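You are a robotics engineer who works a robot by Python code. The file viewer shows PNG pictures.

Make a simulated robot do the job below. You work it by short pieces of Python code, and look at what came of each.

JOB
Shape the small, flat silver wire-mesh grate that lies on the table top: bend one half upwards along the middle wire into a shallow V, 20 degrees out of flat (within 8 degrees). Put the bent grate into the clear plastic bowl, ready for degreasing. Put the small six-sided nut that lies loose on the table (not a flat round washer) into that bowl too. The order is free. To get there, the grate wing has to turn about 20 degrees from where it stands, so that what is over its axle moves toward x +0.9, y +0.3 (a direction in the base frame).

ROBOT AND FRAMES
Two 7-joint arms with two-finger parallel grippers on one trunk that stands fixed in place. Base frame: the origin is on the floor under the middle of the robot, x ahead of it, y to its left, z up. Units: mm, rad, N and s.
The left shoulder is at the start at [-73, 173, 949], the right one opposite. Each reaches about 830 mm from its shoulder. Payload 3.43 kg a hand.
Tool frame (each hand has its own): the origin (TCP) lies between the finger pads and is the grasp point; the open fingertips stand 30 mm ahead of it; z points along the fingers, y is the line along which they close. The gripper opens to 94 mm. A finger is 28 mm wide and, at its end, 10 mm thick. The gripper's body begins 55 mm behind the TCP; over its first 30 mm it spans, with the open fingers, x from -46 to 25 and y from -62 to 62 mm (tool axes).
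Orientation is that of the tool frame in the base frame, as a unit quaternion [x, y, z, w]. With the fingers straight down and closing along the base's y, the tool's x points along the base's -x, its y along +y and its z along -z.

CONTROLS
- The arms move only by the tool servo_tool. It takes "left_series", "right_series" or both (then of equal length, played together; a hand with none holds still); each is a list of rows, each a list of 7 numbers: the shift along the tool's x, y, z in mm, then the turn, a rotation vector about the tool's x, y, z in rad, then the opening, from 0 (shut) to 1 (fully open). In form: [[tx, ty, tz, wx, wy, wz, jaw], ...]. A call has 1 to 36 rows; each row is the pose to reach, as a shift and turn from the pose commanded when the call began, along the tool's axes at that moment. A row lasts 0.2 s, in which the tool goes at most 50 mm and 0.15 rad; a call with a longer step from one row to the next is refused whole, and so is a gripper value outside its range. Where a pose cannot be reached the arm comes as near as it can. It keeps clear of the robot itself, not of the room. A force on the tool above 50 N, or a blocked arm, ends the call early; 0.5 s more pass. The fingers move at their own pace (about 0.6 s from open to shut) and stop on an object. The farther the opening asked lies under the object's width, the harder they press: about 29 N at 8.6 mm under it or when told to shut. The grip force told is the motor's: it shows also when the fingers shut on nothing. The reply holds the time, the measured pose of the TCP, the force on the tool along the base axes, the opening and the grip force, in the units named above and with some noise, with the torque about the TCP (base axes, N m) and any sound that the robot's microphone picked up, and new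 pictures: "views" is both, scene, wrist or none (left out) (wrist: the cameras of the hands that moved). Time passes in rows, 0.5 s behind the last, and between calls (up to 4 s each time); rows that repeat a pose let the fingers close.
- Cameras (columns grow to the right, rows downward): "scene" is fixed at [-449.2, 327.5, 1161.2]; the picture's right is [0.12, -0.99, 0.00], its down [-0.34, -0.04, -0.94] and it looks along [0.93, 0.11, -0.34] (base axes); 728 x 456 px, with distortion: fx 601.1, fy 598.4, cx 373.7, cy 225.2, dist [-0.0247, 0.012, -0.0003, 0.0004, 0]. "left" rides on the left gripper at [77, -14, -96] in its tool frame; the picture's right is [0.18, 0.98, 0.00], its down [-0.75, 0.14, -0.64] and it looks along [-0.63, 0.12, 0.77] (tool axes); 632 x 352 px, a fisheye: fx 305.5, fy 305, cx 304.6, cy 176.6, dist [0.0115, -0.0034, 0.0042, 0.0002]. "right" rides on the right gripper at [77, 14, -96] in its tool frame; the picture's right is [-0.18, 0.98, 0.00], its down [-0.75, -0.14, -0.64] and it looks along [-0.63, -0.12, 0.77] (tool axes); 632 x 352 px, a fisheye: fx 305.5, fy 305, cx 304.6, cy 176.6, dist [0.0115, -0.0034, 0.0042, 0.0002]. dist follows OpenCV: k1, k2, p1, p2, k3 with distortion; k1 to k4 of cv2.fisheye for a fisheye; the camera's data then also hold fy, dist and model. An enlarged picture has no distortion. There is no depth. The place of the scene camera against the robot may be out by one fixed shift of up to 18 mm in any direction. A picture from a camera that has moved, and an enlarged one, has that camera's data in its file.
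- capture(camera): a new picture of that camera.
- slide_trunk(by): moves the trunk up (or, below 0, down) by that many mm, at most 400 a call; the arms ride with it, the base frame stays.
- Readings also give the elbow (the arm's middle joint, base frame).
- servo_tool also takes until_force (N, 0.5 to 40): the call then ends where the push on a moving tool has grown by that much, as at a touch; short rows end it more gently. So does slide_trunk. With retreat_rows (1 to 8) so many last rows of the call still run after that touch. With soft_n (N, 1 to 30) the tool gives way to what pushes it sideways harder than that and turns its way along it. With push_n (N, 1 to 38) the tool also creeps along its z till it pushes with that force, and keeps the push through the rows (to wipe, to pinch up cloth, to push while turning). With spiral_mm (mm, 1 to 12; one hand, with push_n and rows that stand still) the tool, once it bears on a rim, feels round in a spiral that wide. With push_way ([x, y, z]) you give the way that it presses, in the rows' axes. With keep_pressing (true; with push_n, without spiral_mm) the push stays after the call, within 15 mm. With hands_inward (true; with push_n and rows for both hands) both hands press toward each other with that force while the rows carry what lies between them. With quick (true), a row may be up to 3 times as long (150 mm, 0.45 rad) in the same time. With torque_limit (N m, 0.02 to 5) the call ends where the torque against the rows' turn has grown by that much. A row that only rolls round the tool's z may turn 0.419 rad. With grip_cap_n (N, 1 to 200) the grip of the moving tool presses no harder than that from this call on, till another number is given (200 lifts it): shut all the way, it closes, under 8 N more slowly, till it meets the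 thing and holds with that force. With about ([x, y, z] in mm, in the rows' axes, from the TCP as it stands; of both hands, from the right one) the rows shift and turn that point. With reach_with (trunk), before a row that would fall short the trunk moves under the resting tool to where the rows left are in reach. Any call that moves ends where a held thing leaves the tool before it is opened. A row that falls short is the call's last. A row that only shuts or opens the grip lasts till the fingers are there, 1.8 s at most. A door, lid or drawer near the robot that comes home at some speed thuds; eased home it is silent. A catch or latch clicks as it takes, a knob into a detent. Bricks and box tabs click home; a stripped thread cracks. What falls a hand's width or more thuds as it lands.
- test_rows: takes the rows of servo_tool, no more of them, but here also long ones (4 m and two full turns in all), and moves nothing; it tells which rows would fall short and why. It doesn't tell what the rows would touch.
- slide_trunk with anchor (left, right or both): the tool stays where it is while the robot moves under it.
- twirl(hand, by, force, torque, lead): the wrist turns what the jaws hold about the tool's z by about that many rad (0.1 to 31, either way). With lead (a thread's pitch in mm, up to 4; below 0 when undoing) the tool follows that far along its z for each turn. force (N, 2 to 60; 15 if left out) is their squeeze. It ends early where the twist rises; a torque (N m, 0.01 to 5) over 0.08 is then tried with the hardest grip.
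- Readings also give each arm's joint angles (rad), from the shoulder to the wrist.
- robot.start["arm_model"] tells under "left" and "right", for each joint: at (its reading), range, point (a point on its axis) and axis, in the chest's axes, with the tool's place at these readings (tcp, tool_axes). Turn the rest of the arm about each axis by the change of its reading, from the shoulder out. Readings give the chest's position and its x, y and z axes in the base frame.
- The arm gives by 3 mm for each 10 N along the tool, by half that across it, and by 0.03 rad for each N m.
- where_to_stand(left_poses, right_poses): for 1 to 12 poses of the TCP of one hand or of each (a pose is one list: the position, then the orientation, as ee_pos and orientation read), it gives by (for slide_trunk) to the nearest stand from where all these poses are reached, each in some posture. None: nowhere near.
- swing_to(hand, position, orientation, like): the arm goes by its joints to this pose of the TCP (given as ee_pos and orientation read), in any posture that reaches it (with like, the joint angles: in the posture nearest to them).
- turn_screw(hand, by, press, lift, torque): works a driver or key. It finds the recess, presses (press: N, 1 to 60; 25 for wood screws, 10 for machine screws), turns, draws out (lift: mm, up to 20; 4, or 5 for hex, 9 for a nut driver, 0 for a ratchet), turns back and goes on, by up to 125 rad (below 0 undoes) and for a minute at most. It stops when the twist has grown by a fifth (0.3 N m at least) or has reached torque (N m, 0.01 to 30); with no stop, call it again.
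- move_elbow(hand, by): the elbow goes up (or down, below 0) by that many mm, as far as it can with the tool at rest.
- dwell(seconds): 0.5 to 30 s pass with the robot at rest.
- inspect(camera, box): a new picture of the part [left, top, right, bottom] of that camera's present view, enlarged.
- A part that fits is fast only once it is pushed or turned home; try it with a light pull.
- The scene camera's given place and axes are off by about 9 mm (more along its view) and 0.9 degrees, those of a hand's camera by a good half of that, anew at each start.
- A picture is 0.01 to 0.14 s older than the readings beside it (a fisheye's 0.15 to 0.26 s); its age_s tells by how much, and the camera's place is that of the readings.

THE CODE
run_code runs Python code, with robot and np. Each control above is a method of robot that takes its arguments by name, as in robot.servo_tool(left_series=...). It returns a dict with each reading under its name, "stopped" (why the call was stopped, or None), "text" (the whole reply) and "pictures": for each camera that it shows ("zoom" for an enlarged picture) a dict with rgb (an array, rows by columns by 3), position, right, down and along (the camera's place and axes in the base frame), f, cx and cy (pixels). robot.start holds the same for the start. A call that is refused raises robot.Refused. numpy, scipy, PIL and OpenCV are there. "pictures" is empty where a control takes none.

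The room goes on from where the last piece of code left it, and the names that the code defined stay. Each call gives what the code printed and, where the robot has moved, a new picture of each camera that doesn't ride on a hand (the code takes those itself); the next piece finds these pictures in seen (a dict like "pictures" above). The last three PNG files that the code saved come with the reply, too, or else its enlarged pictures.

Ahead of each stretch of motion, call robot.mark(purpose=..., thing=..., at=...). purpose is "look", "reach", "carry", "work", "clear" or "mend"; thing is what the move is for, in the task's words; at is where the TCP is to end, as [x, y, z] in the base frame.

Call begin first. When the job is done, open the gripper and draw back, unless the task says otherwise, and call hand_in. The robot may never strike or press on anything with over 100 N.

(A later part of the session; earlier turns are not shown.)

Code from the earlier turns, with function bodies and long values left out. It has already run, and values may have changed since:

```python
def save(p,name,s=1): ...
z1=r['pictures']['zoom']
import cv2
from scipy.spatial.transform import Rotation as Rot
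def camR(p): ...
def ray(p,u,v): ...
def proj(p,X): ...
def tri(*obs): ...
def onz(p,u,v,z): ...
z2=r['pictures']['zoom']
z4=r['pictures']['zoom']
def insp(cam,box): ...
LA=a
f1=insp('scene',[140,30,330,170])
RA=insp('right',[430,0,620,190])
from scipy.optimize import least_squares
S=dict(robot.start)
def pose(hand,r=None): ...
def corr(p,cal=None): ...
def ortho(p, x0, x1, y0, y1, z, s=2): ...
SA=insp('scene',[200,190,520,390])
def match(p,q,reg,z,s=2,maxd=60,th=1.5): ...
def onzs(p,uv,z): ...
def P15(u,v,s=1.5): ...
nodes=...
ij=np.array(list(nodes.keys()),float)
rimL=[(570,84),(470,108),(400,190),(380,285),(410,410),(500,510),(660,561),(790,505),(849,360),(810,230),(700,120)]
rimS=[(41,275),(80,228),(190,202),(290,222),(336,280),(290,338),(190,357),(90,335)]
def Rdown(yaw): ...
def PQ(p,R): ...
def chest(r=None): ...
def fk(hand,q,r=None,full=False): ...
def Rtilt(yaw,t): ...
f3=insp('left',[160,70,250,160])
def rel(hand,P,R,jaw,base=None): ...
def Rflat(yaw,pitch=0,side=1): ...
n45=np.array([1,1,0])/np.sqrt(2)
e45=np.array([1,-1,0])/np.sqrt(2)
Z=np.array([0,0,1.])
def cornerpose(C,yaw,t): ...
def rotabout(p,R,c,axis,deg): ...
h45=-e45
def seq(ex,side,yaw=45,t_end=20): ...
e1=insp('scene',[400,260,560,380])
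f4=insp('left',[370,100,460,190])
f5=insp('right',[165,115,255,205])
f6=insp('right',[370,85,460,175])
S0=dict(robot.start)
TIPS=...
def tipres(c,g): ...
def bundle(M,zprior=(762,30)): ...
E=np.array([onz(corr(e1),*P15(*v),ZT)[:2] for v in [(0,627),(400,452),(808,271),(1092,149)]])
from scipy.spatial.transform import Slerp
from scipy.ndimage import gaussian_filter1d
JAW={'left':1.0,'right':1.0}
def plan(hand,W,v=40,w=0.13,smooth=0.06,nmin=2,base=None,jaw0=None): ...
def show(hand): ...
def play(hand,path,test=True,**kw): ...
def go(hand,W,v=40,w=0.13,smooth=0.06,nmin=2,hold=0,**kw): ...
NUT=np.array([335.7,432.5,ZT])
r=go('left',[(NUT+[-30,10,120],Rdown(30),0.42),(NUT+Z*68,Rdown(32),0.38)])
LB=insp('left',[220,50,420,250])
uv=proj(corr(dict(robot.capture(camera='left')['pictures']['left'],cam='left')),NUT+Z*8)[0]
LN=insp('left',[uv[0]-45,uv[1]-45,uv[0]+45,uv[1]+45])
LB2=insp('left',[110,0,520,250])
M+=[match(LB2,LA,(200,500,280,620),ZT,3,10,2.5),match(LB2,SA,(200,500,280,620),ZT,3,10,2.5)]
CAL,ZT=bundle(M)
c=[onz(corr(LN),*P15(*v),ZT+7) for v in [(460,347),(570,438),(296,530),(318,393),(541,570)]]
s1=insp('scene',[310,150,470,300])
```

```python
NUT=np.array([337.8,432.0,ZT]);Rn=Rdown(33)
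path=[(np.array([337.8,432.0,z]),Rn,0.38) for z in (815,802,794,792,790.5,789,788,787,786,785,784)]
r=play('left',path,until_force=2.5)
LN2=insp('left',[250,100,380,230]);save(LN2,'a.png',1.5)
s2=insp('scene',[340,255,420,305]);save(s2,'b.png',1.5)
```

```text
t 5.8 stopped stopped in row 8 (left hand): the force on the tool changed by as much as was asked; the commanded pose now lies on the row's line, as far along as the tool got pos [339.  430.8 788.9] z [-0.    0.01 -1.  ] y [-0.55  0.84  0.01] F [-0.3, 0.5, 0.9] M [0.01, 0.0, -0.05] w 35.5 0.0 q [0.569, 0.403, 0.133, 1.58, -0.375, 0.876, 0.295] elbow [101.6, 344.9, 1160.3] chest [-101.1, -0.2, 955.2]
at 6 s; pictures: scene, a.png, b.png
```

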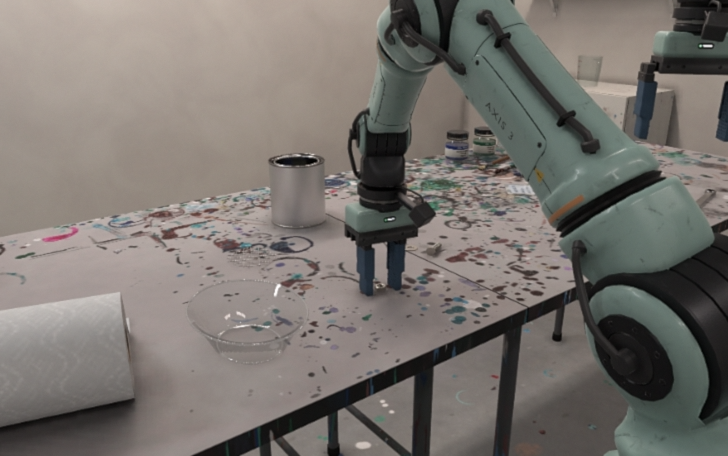

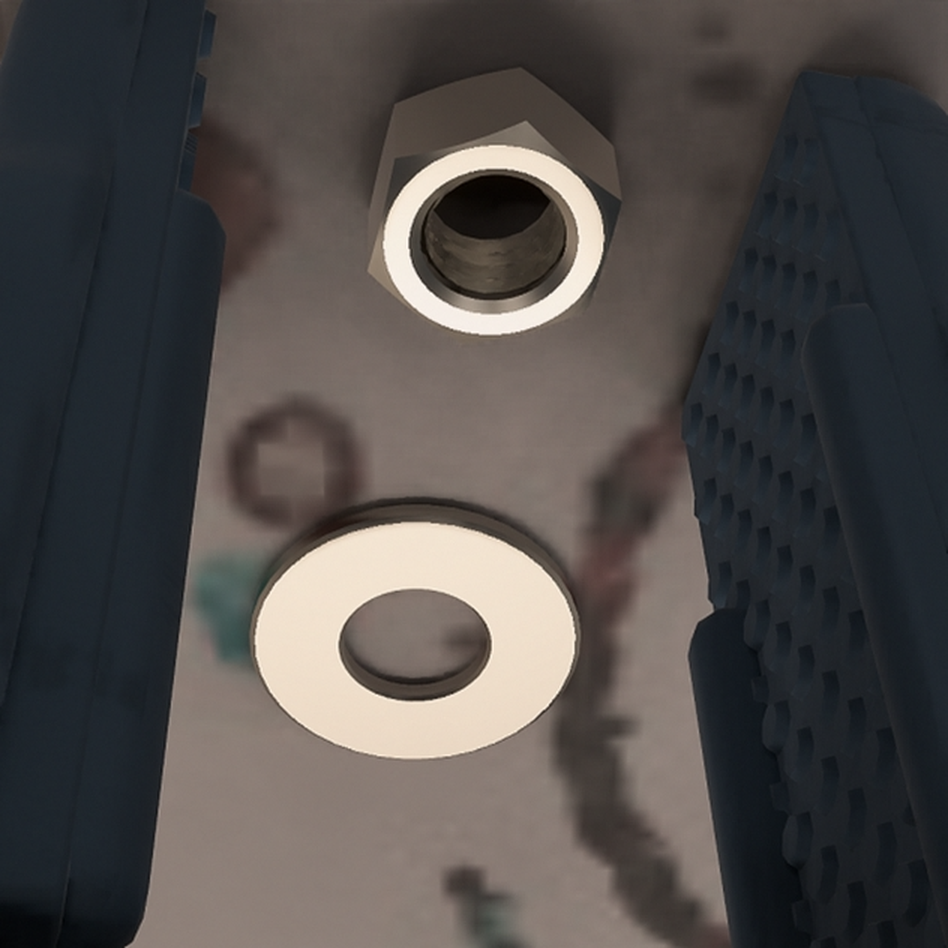

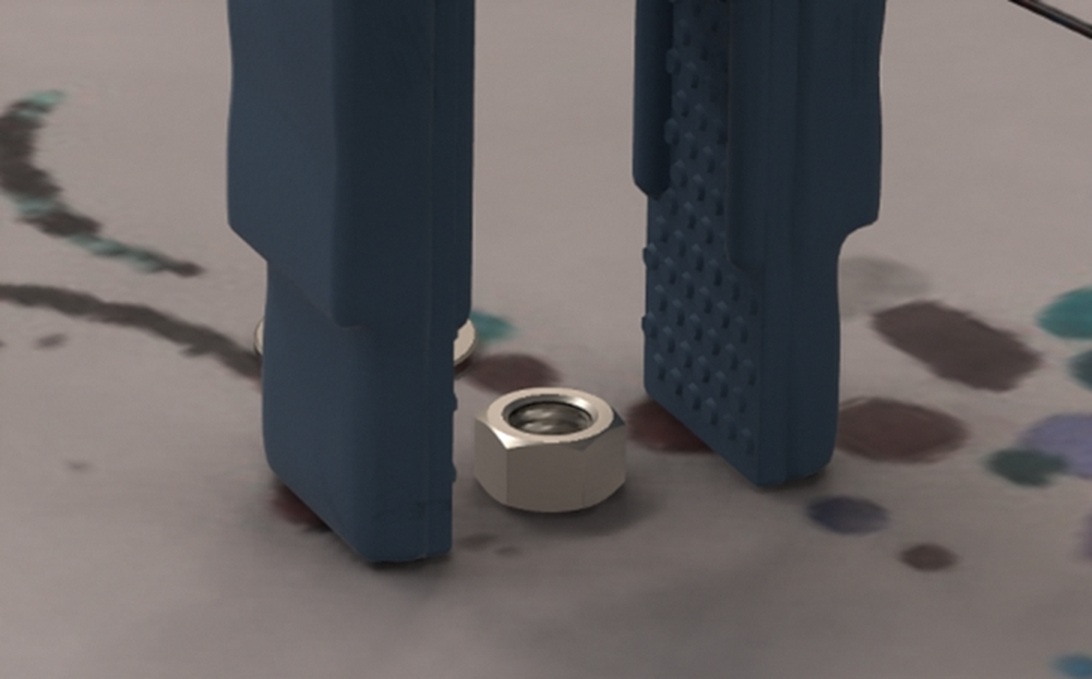

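```python
for h in (47,49,51):
    A=np.array([onz(corr(LA),*P15(*v),ZT+h) for v in rimL])[:,:2];B=np.array([onz(corr(z1),*v,ZT+h) for v in rimS])[:,:2]
    print(h,np.hstack(cv2.fitEllipse(A.astype(np.float32))),np.hstack(cv2.fitEllipse(B.astype(np.float32))))
LC=insp('left',[110,0,520,250]);LC['pose']=pose('left')
ZV=ZT;ZT=758.7
p=np.array([338.2,431.8,789.9])
r=play('left',[(p,Rn,0.3),(p,Rn,0.0),(p,Rn,0.0)])
assert 9<S['left_grip_width']<17
BOWL=np.array([163.5,577,ZT]);bl=np.array([np.cos(np.radians(41.5)),np.sin(np.radians(41.5)),0])
NP=BOWL-bl*17
robot.mark(purpose='carry',thing='six-sided nut into the clear plastic bowl',at=[float(x) for x in NP+Z*34])
r=go('left',[(p+Z*60,Rn,0),(np.r_[(0.55*p+0.45*NP)[:2],ZT+112],Rdown(37),0),(NP+Z*112,Rdown(41.5),0),(NP+Z*65,Rdown(41.5),0)],v=35)
LD=insp('left',[150,0,480,260]);LD['pose']=pose('left');save(LD,'a.png',1.5)
s3=insp('scene',[170,265,330,375]);save(s3,'b.png',1.5)
```

```text
47 [167.09 576.84 139.45 179.5  131.05] [170.34 576.55 139.77 175.49 132.33]
49 [166.   576.46 138.66 178.48 131.05] [166.71 575.22 138.97 174.49 132.33]
51 [164.91 576.07 137.87 177.47 131.05] [163.08 573.88 138.17 173.48 132.33]
t 6.6 stopped None pos [338.6 434.3 791.4] z [ 0. -0. -1.] y [-0.54  0.84 -0.  ] F [0.5, -0.1, -0.6] M [-0.02, 0.03, 0.02] w 13.5 28.8 q [0.581, 0.4, 0.138, 1.576, -0.363, 0.88, 0.272] elbow [101.6, 348.4, 1157.5] chest [-101.1, -0.2, 955.2]
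t 9.5 stopped None pos [148.4 561.8 823.5] z [-0.01  0.   -1.  ] y [-0.67  0.75  0.01] F [-0.1, 0.2, -0.2] M [-0.03, 0.02, 0.01] w 13.5 29.1 q [0.955, 0.178, -0.061, 1.74, -0.035, 0.836, -0.297] elbow [24.0, 352.7, 1202.2] chest [-101.1, -0.2, 955.2]
at 9 s; pictures: scene, a.png, b.png
```

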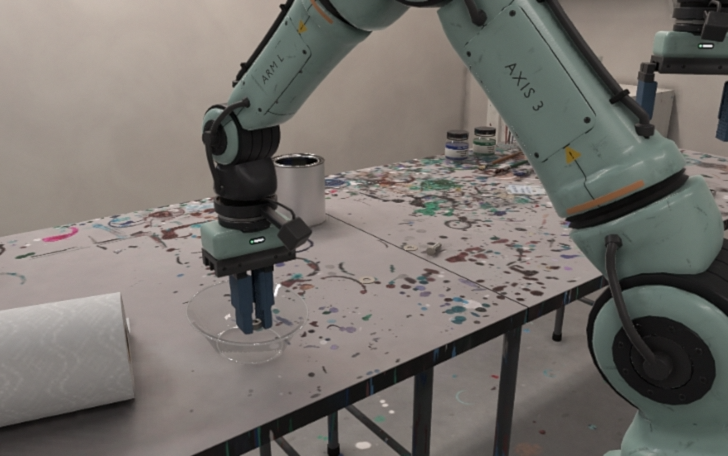

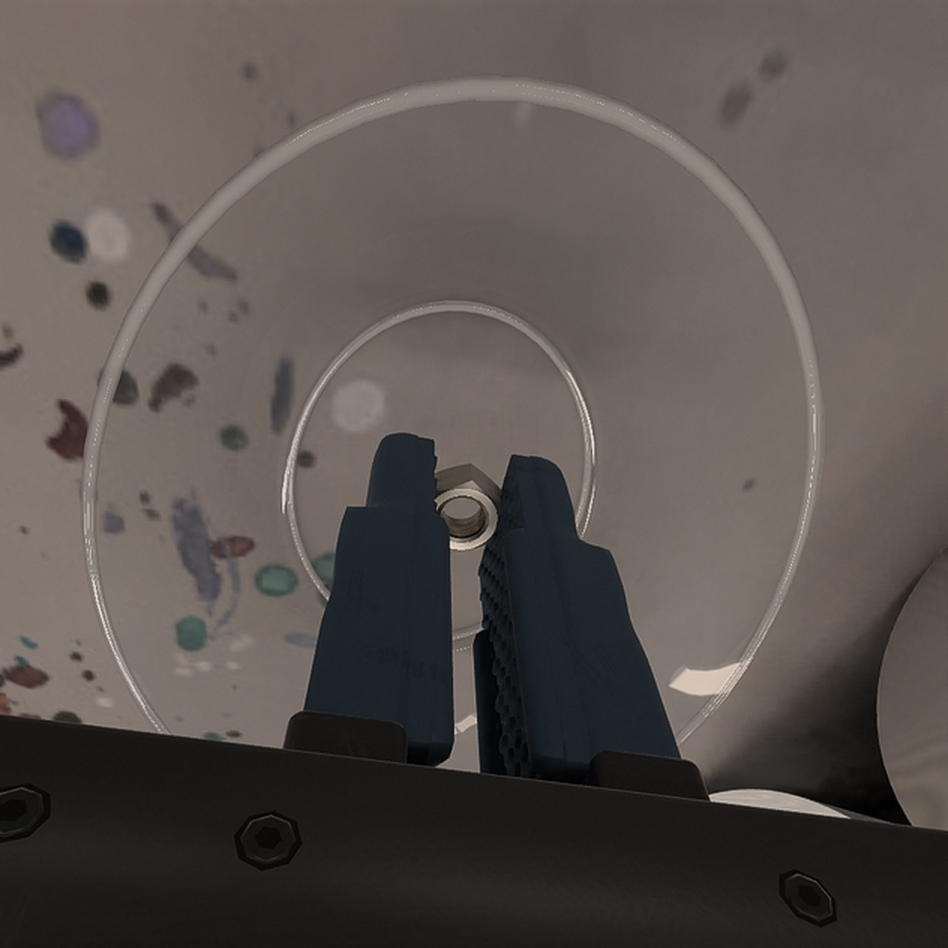

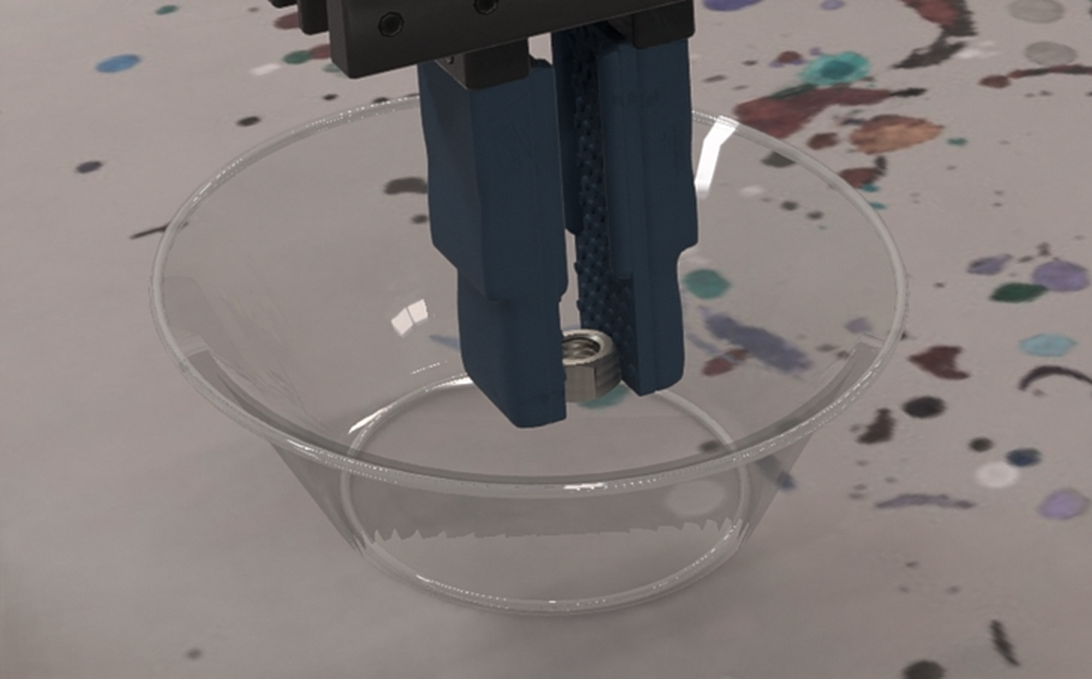

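```python
CMD={'left':(np.array([150.0,563.6,822.6]),Rdown(41.5)),'right':(np.array(S0['right_ee_pos']),Rdown(0))}
def blend(a,b,k): return a[0]+(b[0]-a[0])*k, a[1]@Rot.from_rotvec(k*Rot.from_matrix(a[1].T@b[1]).as_rotvec()).as_matrix()
def play(hand,path,test=True,k=0.3,**kw):
    for i in range(0,len(path),36):
        seg=path[i:i+36];rows=[rel(hand,*x,base=CMD[hand]) for x in seg]
        if test:
            t=robot.test_rows(**{hand+'_series':rows})['text']
            if 'every row' not in t: raise RuntimeError(t)
        r=robot.servo_tool(**{hand+'_series':rows},**kw);S.update(r);JAW[hand]=rows[-1][6]
        if r['stopped']:
            pm=pose(hand);pts=[CMD[hand]]+[(np.array(x[0],float),x[1]) for x in seg]
            cand=[blend(a,b,s) for a,b in zip(pts,pts[1:]) for s in np.linspace(0,1,11)]
            c=min(cand,key=lambda c:np.linalg.norm(c[0]-pm[0])+100*Rot.from_matrix(c[1].T@pm[1]).magnitude())
            CMD[hand]=blend(c,pm,k);break
        CMD[hand]=blend((np.array(seg[-1][0],float),seg[-1][1]),pose(hand),k)
    show(hand)
    for l in r['text'].splitlines():
        if not l.startswith(('t:','left_','right_','trunk','chest','left joints','right joints')): print('  >',l)
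    return r
def go(hand,W,v=40,w=0.13,smooth=0.06,nmin=2,hold=0,**kw):
    path=plan(hand,W,v,w,smooth,nmin,base=CMD[hand]);return play(hand,path+[path[-1]]*hold,**kw)
BOWL=np.array([166,576,ZT]);NP=BOWL-bl*19;Rb=Rdown(41.5)
r=play('left',[(NP+Z*h,Rb,0) for h in (52,42,39,37.5,36,35,34,33,32,31)],until_force=2.5)
assert pose('left')[0][2]<ZT+42
robot.mark(purpose='clear',thing='six-sided nut',at=[float(x) for x in NP+Z*110])
p=CMD['left'][0]
play('left',[(p+Z*0.5,Rb,0.26),(p+Z*1,Rb,0.26),(p+Z*6,Rb,0.26)])
X=np.array([onz(corr(z2),*P15(*v),ZV+2) for v in nodes.values()])
co=np.linalg.lstsq(np.c_[ij,np.ones(len(ij))],X[:,:2],rcond=None)[0];print(co)
G=np.r_[co[2],ZT];dv=lambda a:np.array([np.cos(np.radians(a)),np.sin(np.radians(a)),0])
pg,Rg=cornerpose(G+dv(18.6)*5+Z*1.2,18.6,35)
robot.mark(purpose='reach',thing='wire-mesh grate',at=[float(x) for x in pg])
r=go('left',[(NP+Z*115+bl*10,Rtilt(39,4),0.3),(np.array([310,615,ZT+115]),Rtilt(26,24),0.42),(pg+Z*22,Rg,0.44)])
LE=insp('left',[200,20,440,260]);LE['pose']=pose('left');save(LE,'a.png',1.5)
s4=insp('scene',[160,190,400,370]);save(s4,'b.png',1.5)
```

```text
t 12.6 stopped stopped in row 10 (left hand): the force on the tool changed by as much as was asked; the commanded pose now lies on the row's line, as far along as the tool got pos [150.3 563.6 793.5] z [-0.01  0.   -1.  ] y [-0.67  0.75  0.01] F [1.1, 0.0, -0.5] M [0.01, -0.04, 0.0] w 13.5 29.4 q [0.951, 0.241, -0.065, 1.751, -0.031, 0.763, -0.295] elbow [33.2, 363.8, 1190.8] chest [-101.1, -0.2, 955.2]
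  > stopped in row 10 (left hand): the force on the tool changed by as much as was asked; the commanded pose now lies on the row's line, as far along as the tool got
t 13.5 stopped None pos [150.8 563.5 799.6] z [-0.01  0.   -1.  ] y [-0.67  0.75  0.01] F [-0.4, 0.3, 0.8] M [-0.03, 0.02, 0.01] w 24.6 0.0 q [0.951, 0.229, -0.065, 1.749, -0.031, 0.775, -0.295] elbow [30.2, 362.0, 1191.0] chest [-101.1, -0.2, 955.2]
[[ 12.18   4.08]
 [ -4.02  12.11]
 [432.18 660.17]]
t 16.4 stopped None pos [431.5 659.9 814.9] z [ 0.54  0.18 -0.82] y [-0.32  0.95 -0.  ] F [-0.1, -0.1, 0.1] M [0.02, 0.02, 0.02] w 42.6 0.1 q [0.857, 0.752, 0.145, 0.819, 0.155, 0.686, -0.668] elbow [114.7, 416.8, 1052.7] chest [-101.1, -0.2, 955.2]
at 16 s; pictures: scene, a.png, b.png
```

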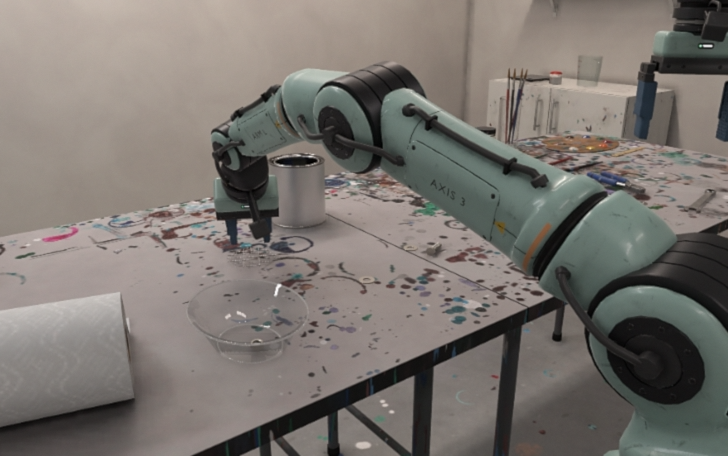

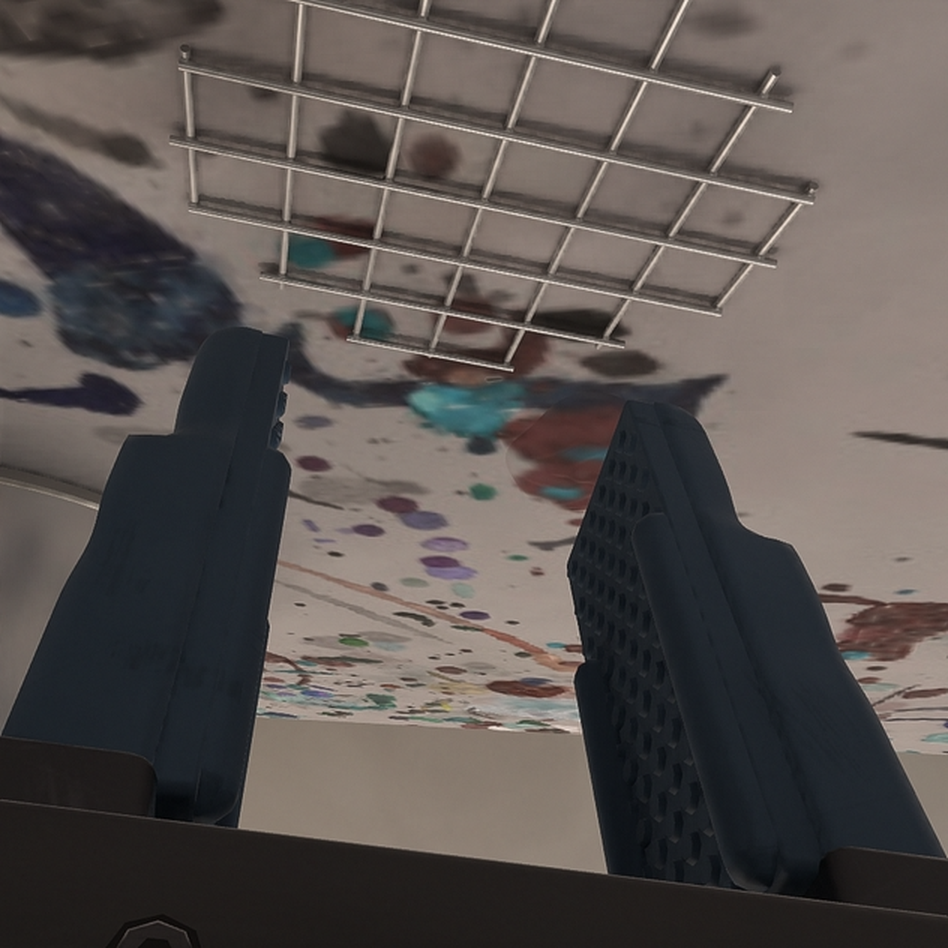

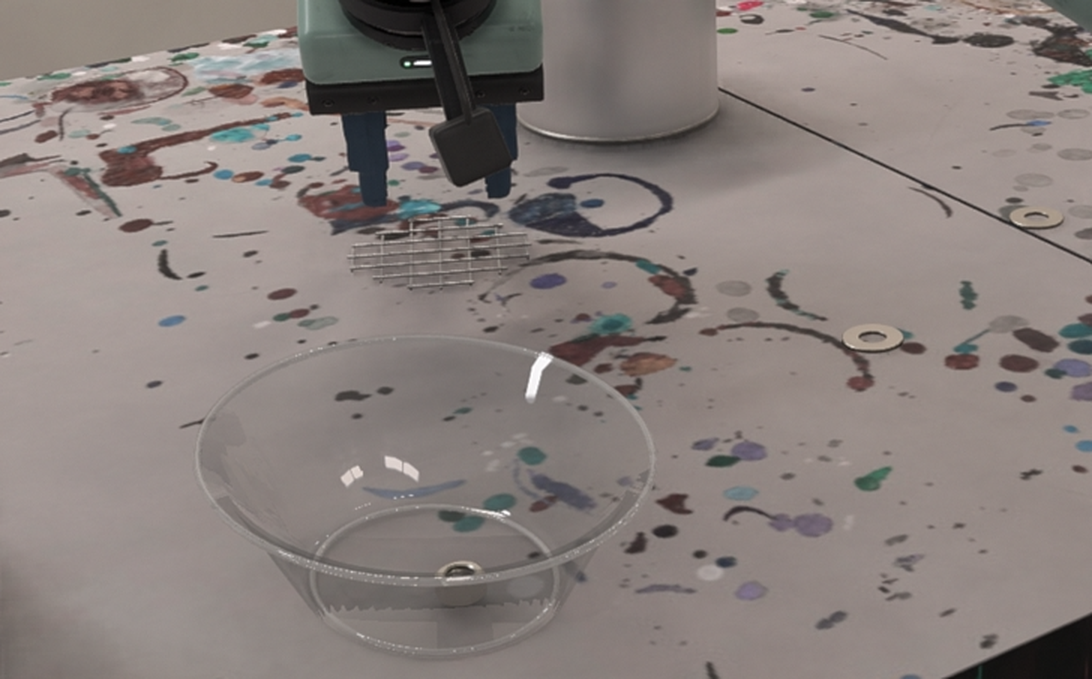

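```python
nE={(0,0):(483,203.5),(0,-3):(190,142),(0,3):(761,261),(-1,-3):(186,67),(-1,3):(807,199),(1,-3):(194,208.5),(1,3):(717,312),(3,-1):(355,339),(3,1):(509,368),(-2,2):(754,99),(-2,0):(538,42.5),(2,-2):(284,279),(2,2):(604,341)}
def fitflat(p,nd,x0,pitch=12.8):
    q=corr(p);I=np.array(list(nd.keys()),float);U=np.array([P15(*v) for v in nd.values()])
    def res(x):
        R=Rot.from_euler('zyx',x[3:6],degrees=True).as_matrix()
        return (proj(q,x[:3]+np.c_[I*pitch,np.zeros(len(I))]@R.T)-U).ravel()
    s=least_squares(res,x0);print(s.x,'rms',np.sqrt(np.mean(s.fun**2)));return s.x
x=fitflat(LE,nE,np.r_[G,18.6,0,0])
P,R=pose('left');print('corner',P+R@[13.6,0,29.6])
for sy,uv in((-1,(288,336)),(1,(626,401))):
    print(proj(corr(LE),P+R@[13.55,sy*21.8,29.5])*1.5,uv)
```

```text
[434.76 660.67 759.98  19.06  -0.52   0.72] rms 1.2514347818455196
corner [437.01 661.64 782.84]
[[294.45 336.46]] (288, 336)
[[626.39 395.98]] (626, 401)
at 16 s; pictures: none, as the robot has not moved
```

```python
G=np.array([434.8,660.7,ZT]);C0=G+dv(19)*5.5
path=[cornerpose(C0+Z*h,19,35)+(0.44,) for h in (16,8,4.5,3,2,1,0,-1,-2)]
r=play('left',path,until_force=2.5)
P,R=pose('left');print('corner',P+R@[13.6,0,29.6])
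LF=insp('left',[190,10,450,220]);LF['pose']=pose('left');save(LF,'a.png',1.5)
s5=insp('scene',[212,228,302,284]);save(s5,'b.png',1.5)
```

```text
t 18.7 stopped stopped in row 8 (left hand): the force on the tool changed by as much as was asked; the commanded pose now lies on the row's line, as far along as the tool got pos [434.4 660.8 794.8] z [ 0.54  0.18 -0.82] y [-0.32  0.95 -0.01] F [0.1, -0.4, 1.0] M [0.01, -0.04, -0.02] w 42.6 0.0 q [0.853, 0.796, 0.147, 0.796, 0.157, 0.663, -0.675] elbow [118.7, 420.9, 1041.4] chest [-101.1, -0.3, 955.2]
  > stopped in row 8 (left hand): the force on the tool changed by as much as was asked; the commanded pose now lies on the row's line, as far along as the tool got
corner [439.98 662.48 762.75]
at 19 s; pictures: scene, a.png, b.png
```

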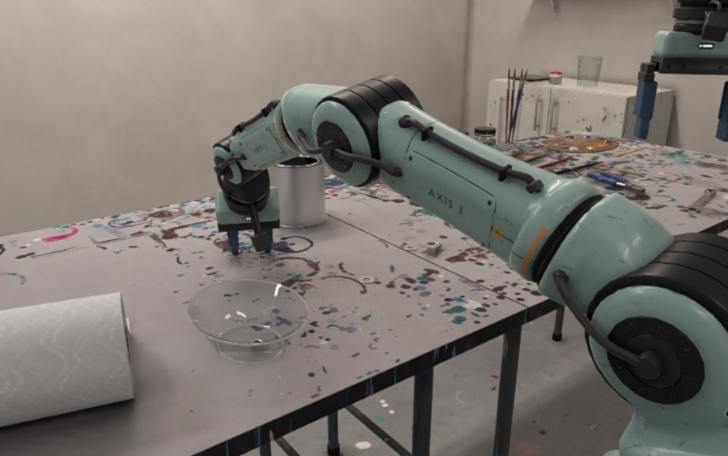

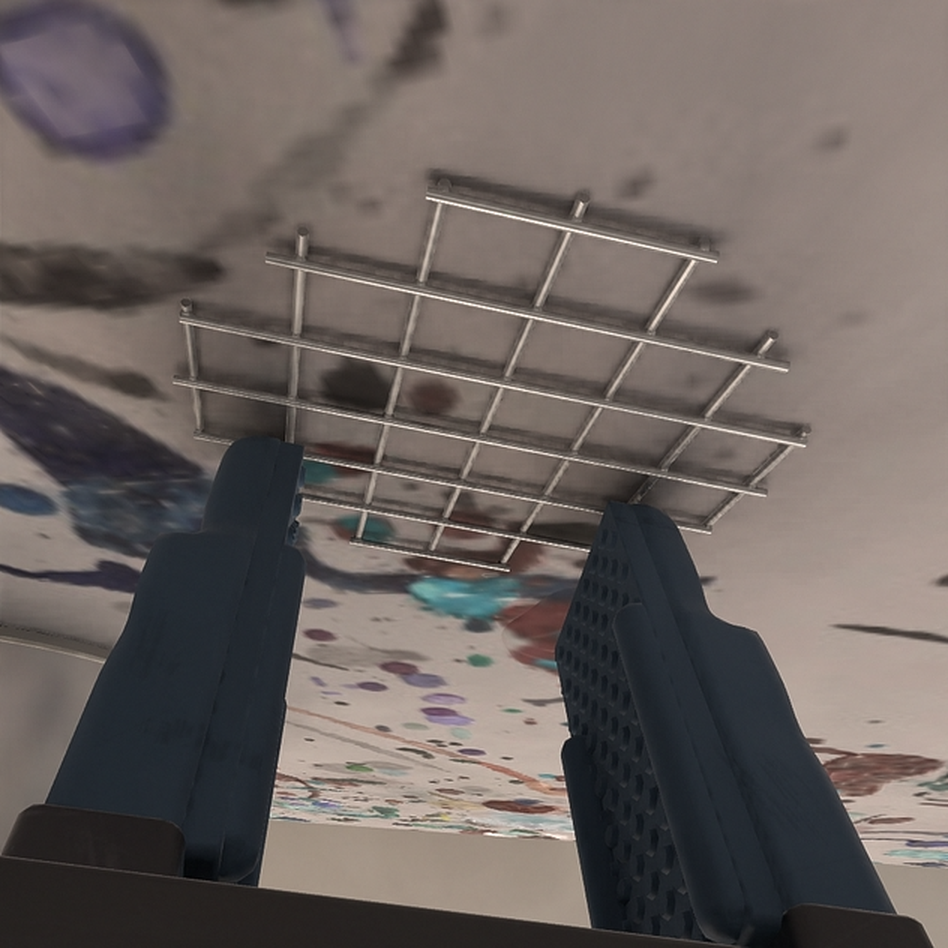

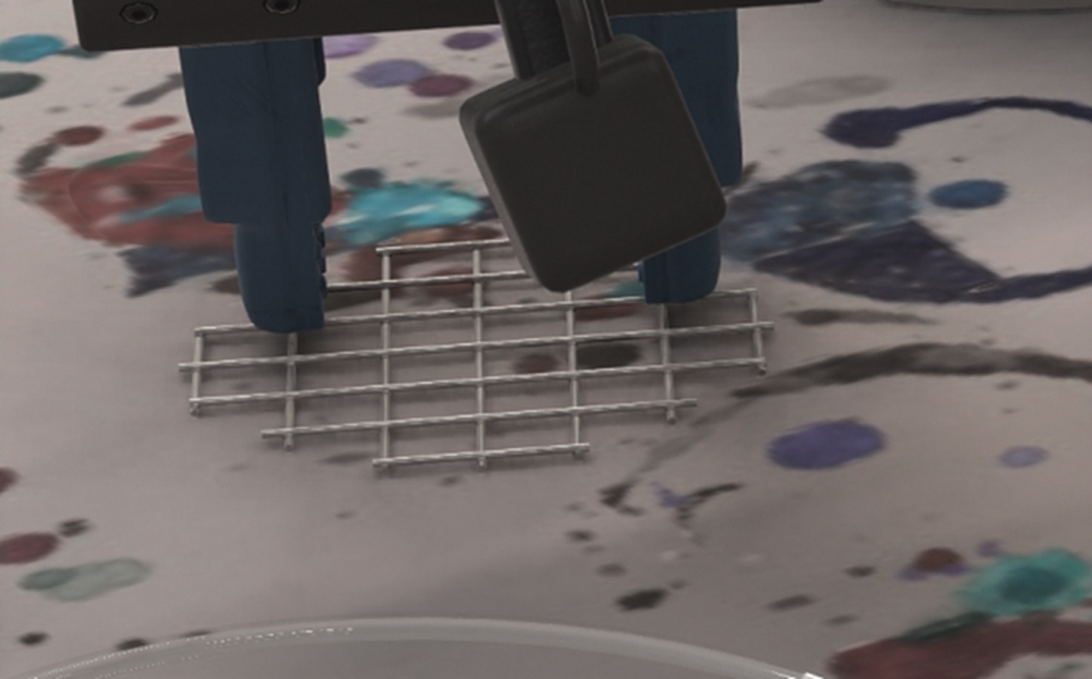

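```python
zc=(CMD['left'][0]+CMD['left'][1]@[14,0,30])[2];print(zc)
robot.mark(purpose='work',thing='wire-mesh grate (slide it to the table edge)',at=[268.,283.,795.])
W=[cornerpose([360,565,zc],33,29)+(0.44,),cornerpose([318,507,zc],41,25)+(0.44,)]
r=go('left',W,v=16,w=0.08,push_n=4,push_way=[float(x) for x in CMD['left'][1].T@-Z])
P,R=pose('left');print('corner',P+R@[13.6,0,29.6])
LG=insp('left',[190,10,450,220]);LG['pose']=pose('left');save(LG,'a.png',1.5)
s6=insp('scene',[212,228,412,353]);save(s6,'b.png',1.5)
```

```text
762.1629300137471
t 22.2 stopped None pos [317.6 507.5 796.5] z [ 0.32  0.28 -0.91] y [-0.66  0.75  0.  ] F [-0.5, 0.8, -0.5] M [0.03, -0.02, -0.06] w 42.6 0.1 q [0.194, 0.291, -0.518, 1.859, -0.094, 0.234, 0.099] elbow [85.7, 313.0, 1195.5] chest [-101.1, -0.3, 955.2]
corner [317.73 507.7  763.93]
at 22 s; pictures: scene, a.png, b.png
```

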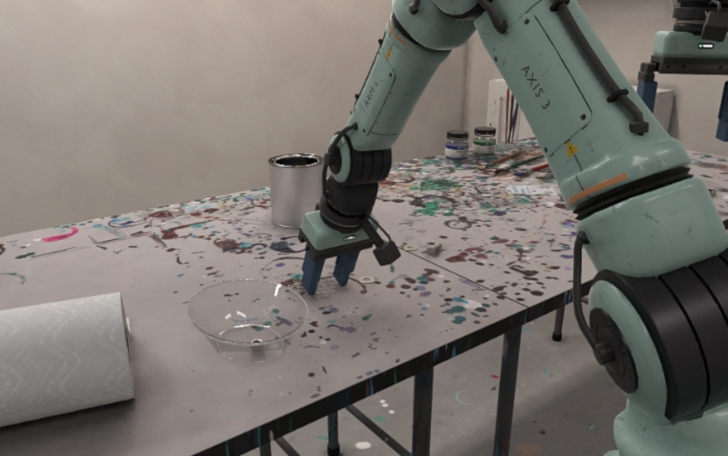

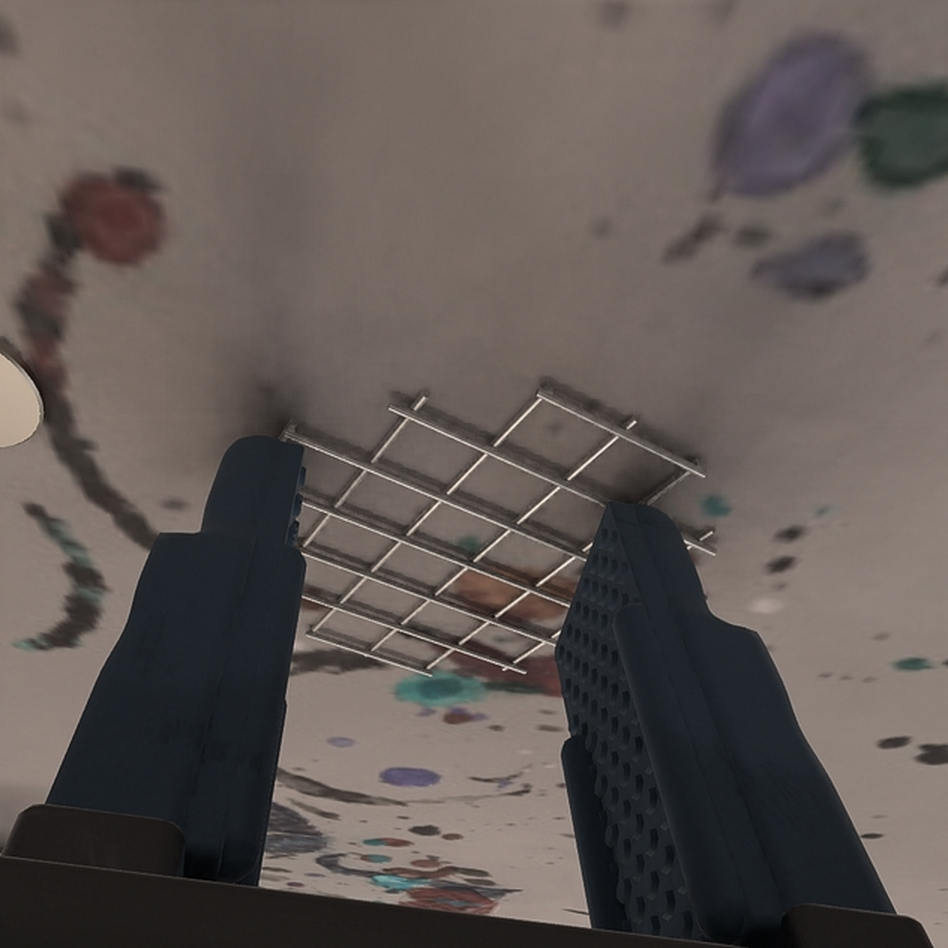

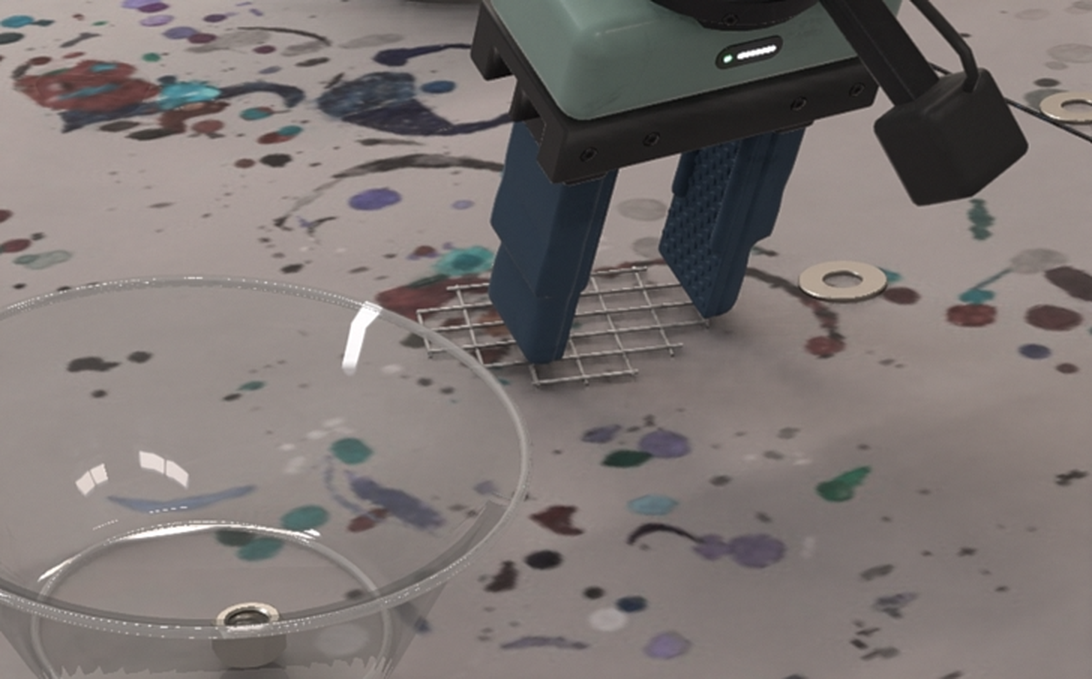

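```python
nG={(-3,-1):(544,394),(-3,0):(620,433),(-3,1):(692,468),(-2,-2):(408,415),(-2,-1):(489,451),(-2,0):(564,485),(-1,-3):(287,436),(-1,-2):(369,469),(-1,-1):(443,499),(-1,0):(512,527),(3,-1):(313,635),(3,1):(427,673),(2,2):(510,667)}
xg=fitflat(LG,nG,np.r_[335,535,760,25,0,0])
print(onz(corr(s6),*P15(585,377),ZV+2),onz(corr(LG),*P15(620,433),xg[2]))
CMD['left']=blend(CMD['left'],pose('left'),0.6)
EC=531
def seq2(ex,yaw):
    Eg=np.array([ex,EC-ex,ZT])+n45*8
    G2=np.r_[xg[:2],ZT]
    W=[(G2+Z*50,Rdown(xg[3])),(G2+Z*30,Rdown(xg[3])),(np.array([285,470,ZT+35]),Rdown(35)),(Eg+Z*30,Rdown(45)),(Eg+Z*70,Rdown(45))]
    R=Rflat(yaw,0,1);p=Eg-n45*15-R[:,2]*30
    W+=[(p+Z*80+e45*50,R),(p+e45*50-n45*15,R),(p,R)]
    p2,R2=rotabout(p,R,Eg,h45,35);W+=[(p2,R2),(p2+Z*60+[30,130,0],R2)]
    p3,R3=rotabout(p,R,Eg,h45,48);W+=[(BOWL+Z*100+p3-Eg,R3),(BOWL+Z*25+p3-Eg,R3)]
    return W
for ex in (250,265,275):
 for yaw in (58,63,68):
    print(ex,yaw,robot.test_rows(left_series=[rel('left',p,R,0.3) for p,R in seq2(ex,yaw)])['text'][:170])
```

```text
[333.27 529.53 760.23  22.5   -0.07  -0.28] rms 0.6150843260815764
[298.77 516.02 758.24] [297.84 514.85 760.23]
250 58 left hand would fall short: row 9, 10 (row 9: joint 4 at its end (1 is at the shoulder); short by 9.0 mm and 0.209 rad; another posture of the arm reaches the last pose; 
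250 63 every row is in reach
250 68 every row is in reach
265 58 every row is in reach
265 63 every row is in reach
265 68 every row is in reach
275 58 every row is in reach
275 63 every row is in reach
275 68 every row is in reach
at 22 s; pictures: scene
```

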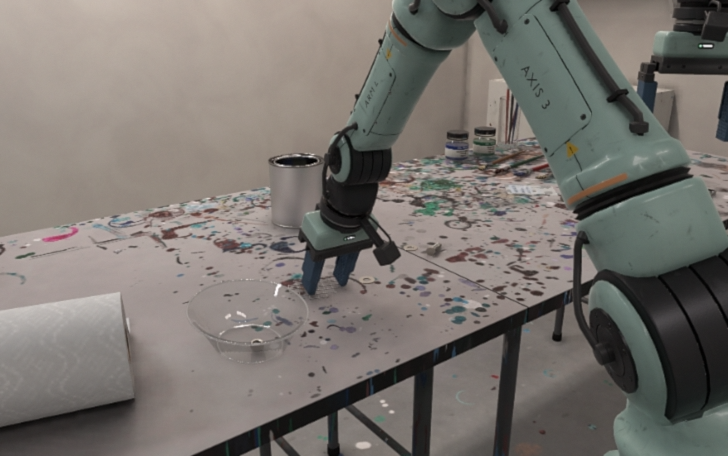

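```python
G2=np.array([333.3,529.7,ZT]);R2=Rdown(22.5)
robot.mark(purpose='reach',thing='wire-mesh grate (by its rim)',at=[float(x) for x in G2+Z*30.5])
p,R=CMD['left']
go('left',[(p+Z*10,R,0.5),(G2+Z*48,blend((p,R),(p,R2),0.9)[1],1.0),(G2+Z*38,R2,1.0)],v=10,w=0.12)
LH=insp('left',[150,10,470,230]);LH['pose']=pose('left');save(LH,'a.png',1.5)
s7=insp('scene',[282,255,382,317]);save(s7,'b.png',1.5)
```

```text
t 24.3 stopped None pos [334.1 529.4 796.2] z [-0.  0. -1.] y [-0.38  0.92  0.  ] F [-0.5, -0.3, 0.6] M [0.01, -0.01, 0.0] w 92.5 0.0 q [0.44, 0.531, -0.319, 1.265, 0.007, 1.007, -0.328] elbow [131.8, 350.6, 1130.2] chest [-101.0, -0.2, 955.2]
at 24 s; pictures: scene, a.png, b.png
```

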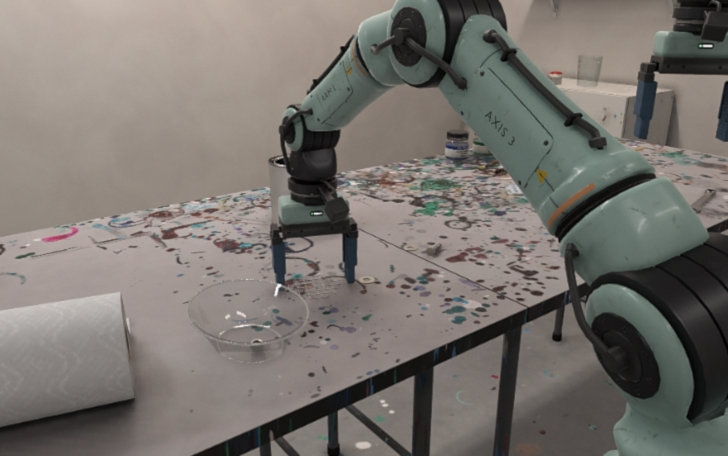

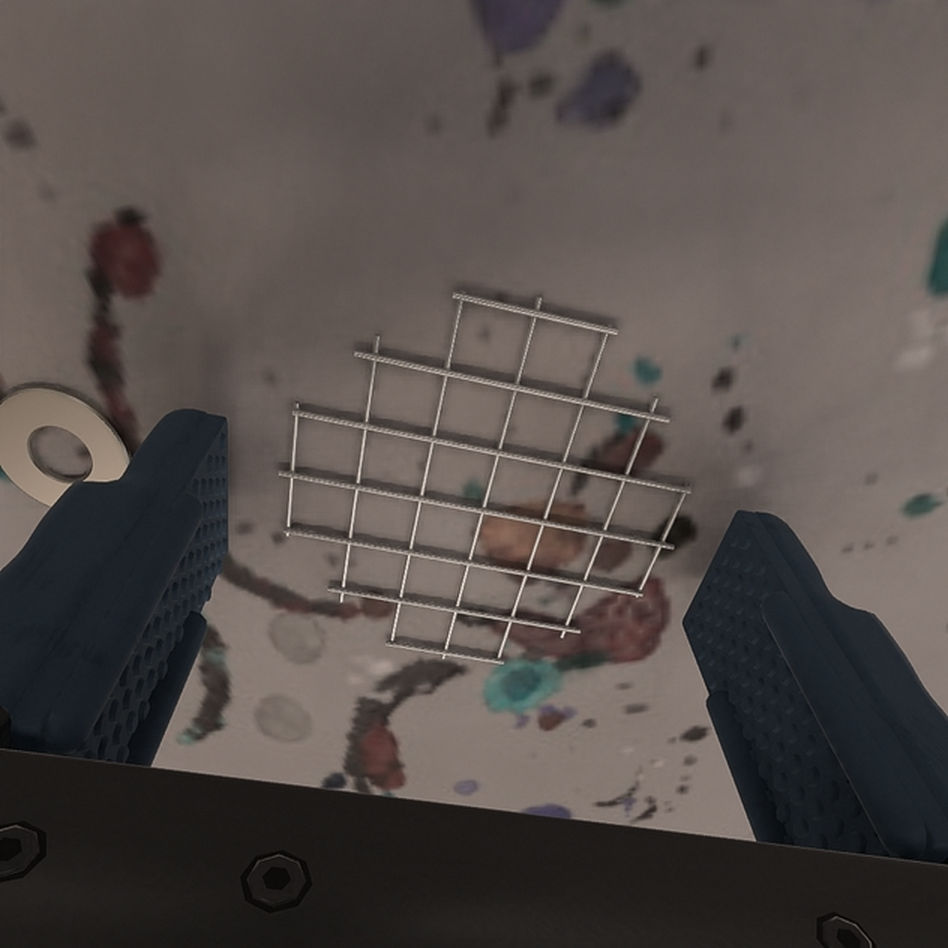

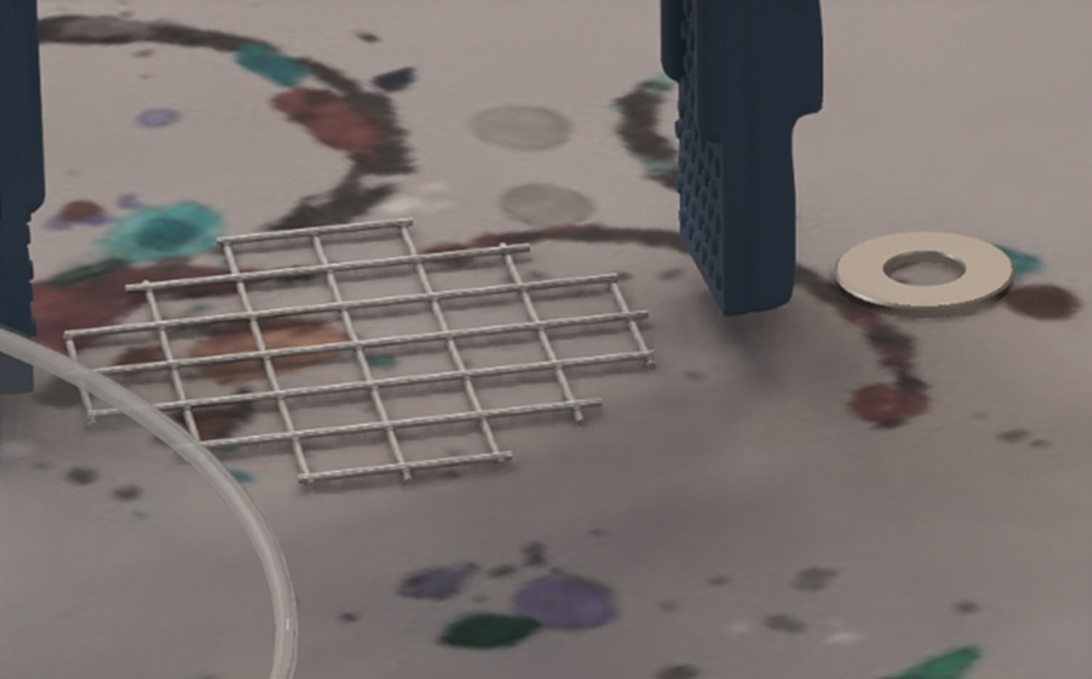

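```python
nH={(-3,-1):(460,297),(-3,0):(535,314),(-3,1):(608,330),(-1,-3):(297,413),(-1,3):(684,489),(0,-3):(293,475),(0,0):(484,511),(0,3):(662,544),(1,-3):(289,533),(1,3):(640,594),(3,-1):(393,644),(3,1):(499,661)}
xg=fitflat(LH,nH,xg)
G2=np.r_[xg[:2],ZT];assert np.linalg.norm(G2[:2]-[333.3,529.7])<3
play('left',[(G2+Z*h,R2,1.0) for h in (34,32,31,30,29,28,27,26)],until_force=3)
p,R=CMD['left']
play('left',[(p,R,1.0),(p,R,1.0),(p,R,0.7),(p,R,0.7),(p,R,0.7)],push_n=3,grip_cap_n=14,k=0.6)
LI=insp('left',[150,10,470,230]);LI['pose']=pose('left');save(LI,'a.png',1.5)
s7=insp('scene',[270,255,370,317]);save(s7,'b.png',1.5)
```

```text
[334.68 530.66 756.99  21.6   -0.11   0.11] rms 0.519945294009539
t 26.1 stopped stopped in row 6 (left hand): the force on the tool changed by as much as was asked; the commanded pose now lies on the row's line, as far along as the tool got pos [334.9 531.8 790.4] z [ 0. -0. -1.] y [-0.38  0.92 -0.  ] F [0.1, 0.3, 0.4] M [-0.02, 0.0, 0.01] w 92.5 0.1 q [0.449, 0.548, -0.316, 1.255, 0.014, 1.0, -0.333] elbow [131.2, 348.8, 1124.9] chest [-101.1, -0.2, 955.2]
  > stopped in row 6 (left hand): the force on the tool changed by as much as was asked; the commanded pose now lies on the row's line, as far along as the tool got
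t 27.8 stopped None pos [335.1 531.8 790.4] z [ 0. -0. -1.] y [-0.38  0.92 -0.  ] F [0.3, 0.3, 2.9] M [0.01, 0.06, -0.01] w 80.0 14.0 q [0.45, 0.548, -0.316, 1.253, 0.016, 1.0, -0.333] elbow [133.1, 352.6, 1126.8] chest [-101.2, -0.3, 955.2]
at 28 s; pictures: scene, a.png, b.png
```

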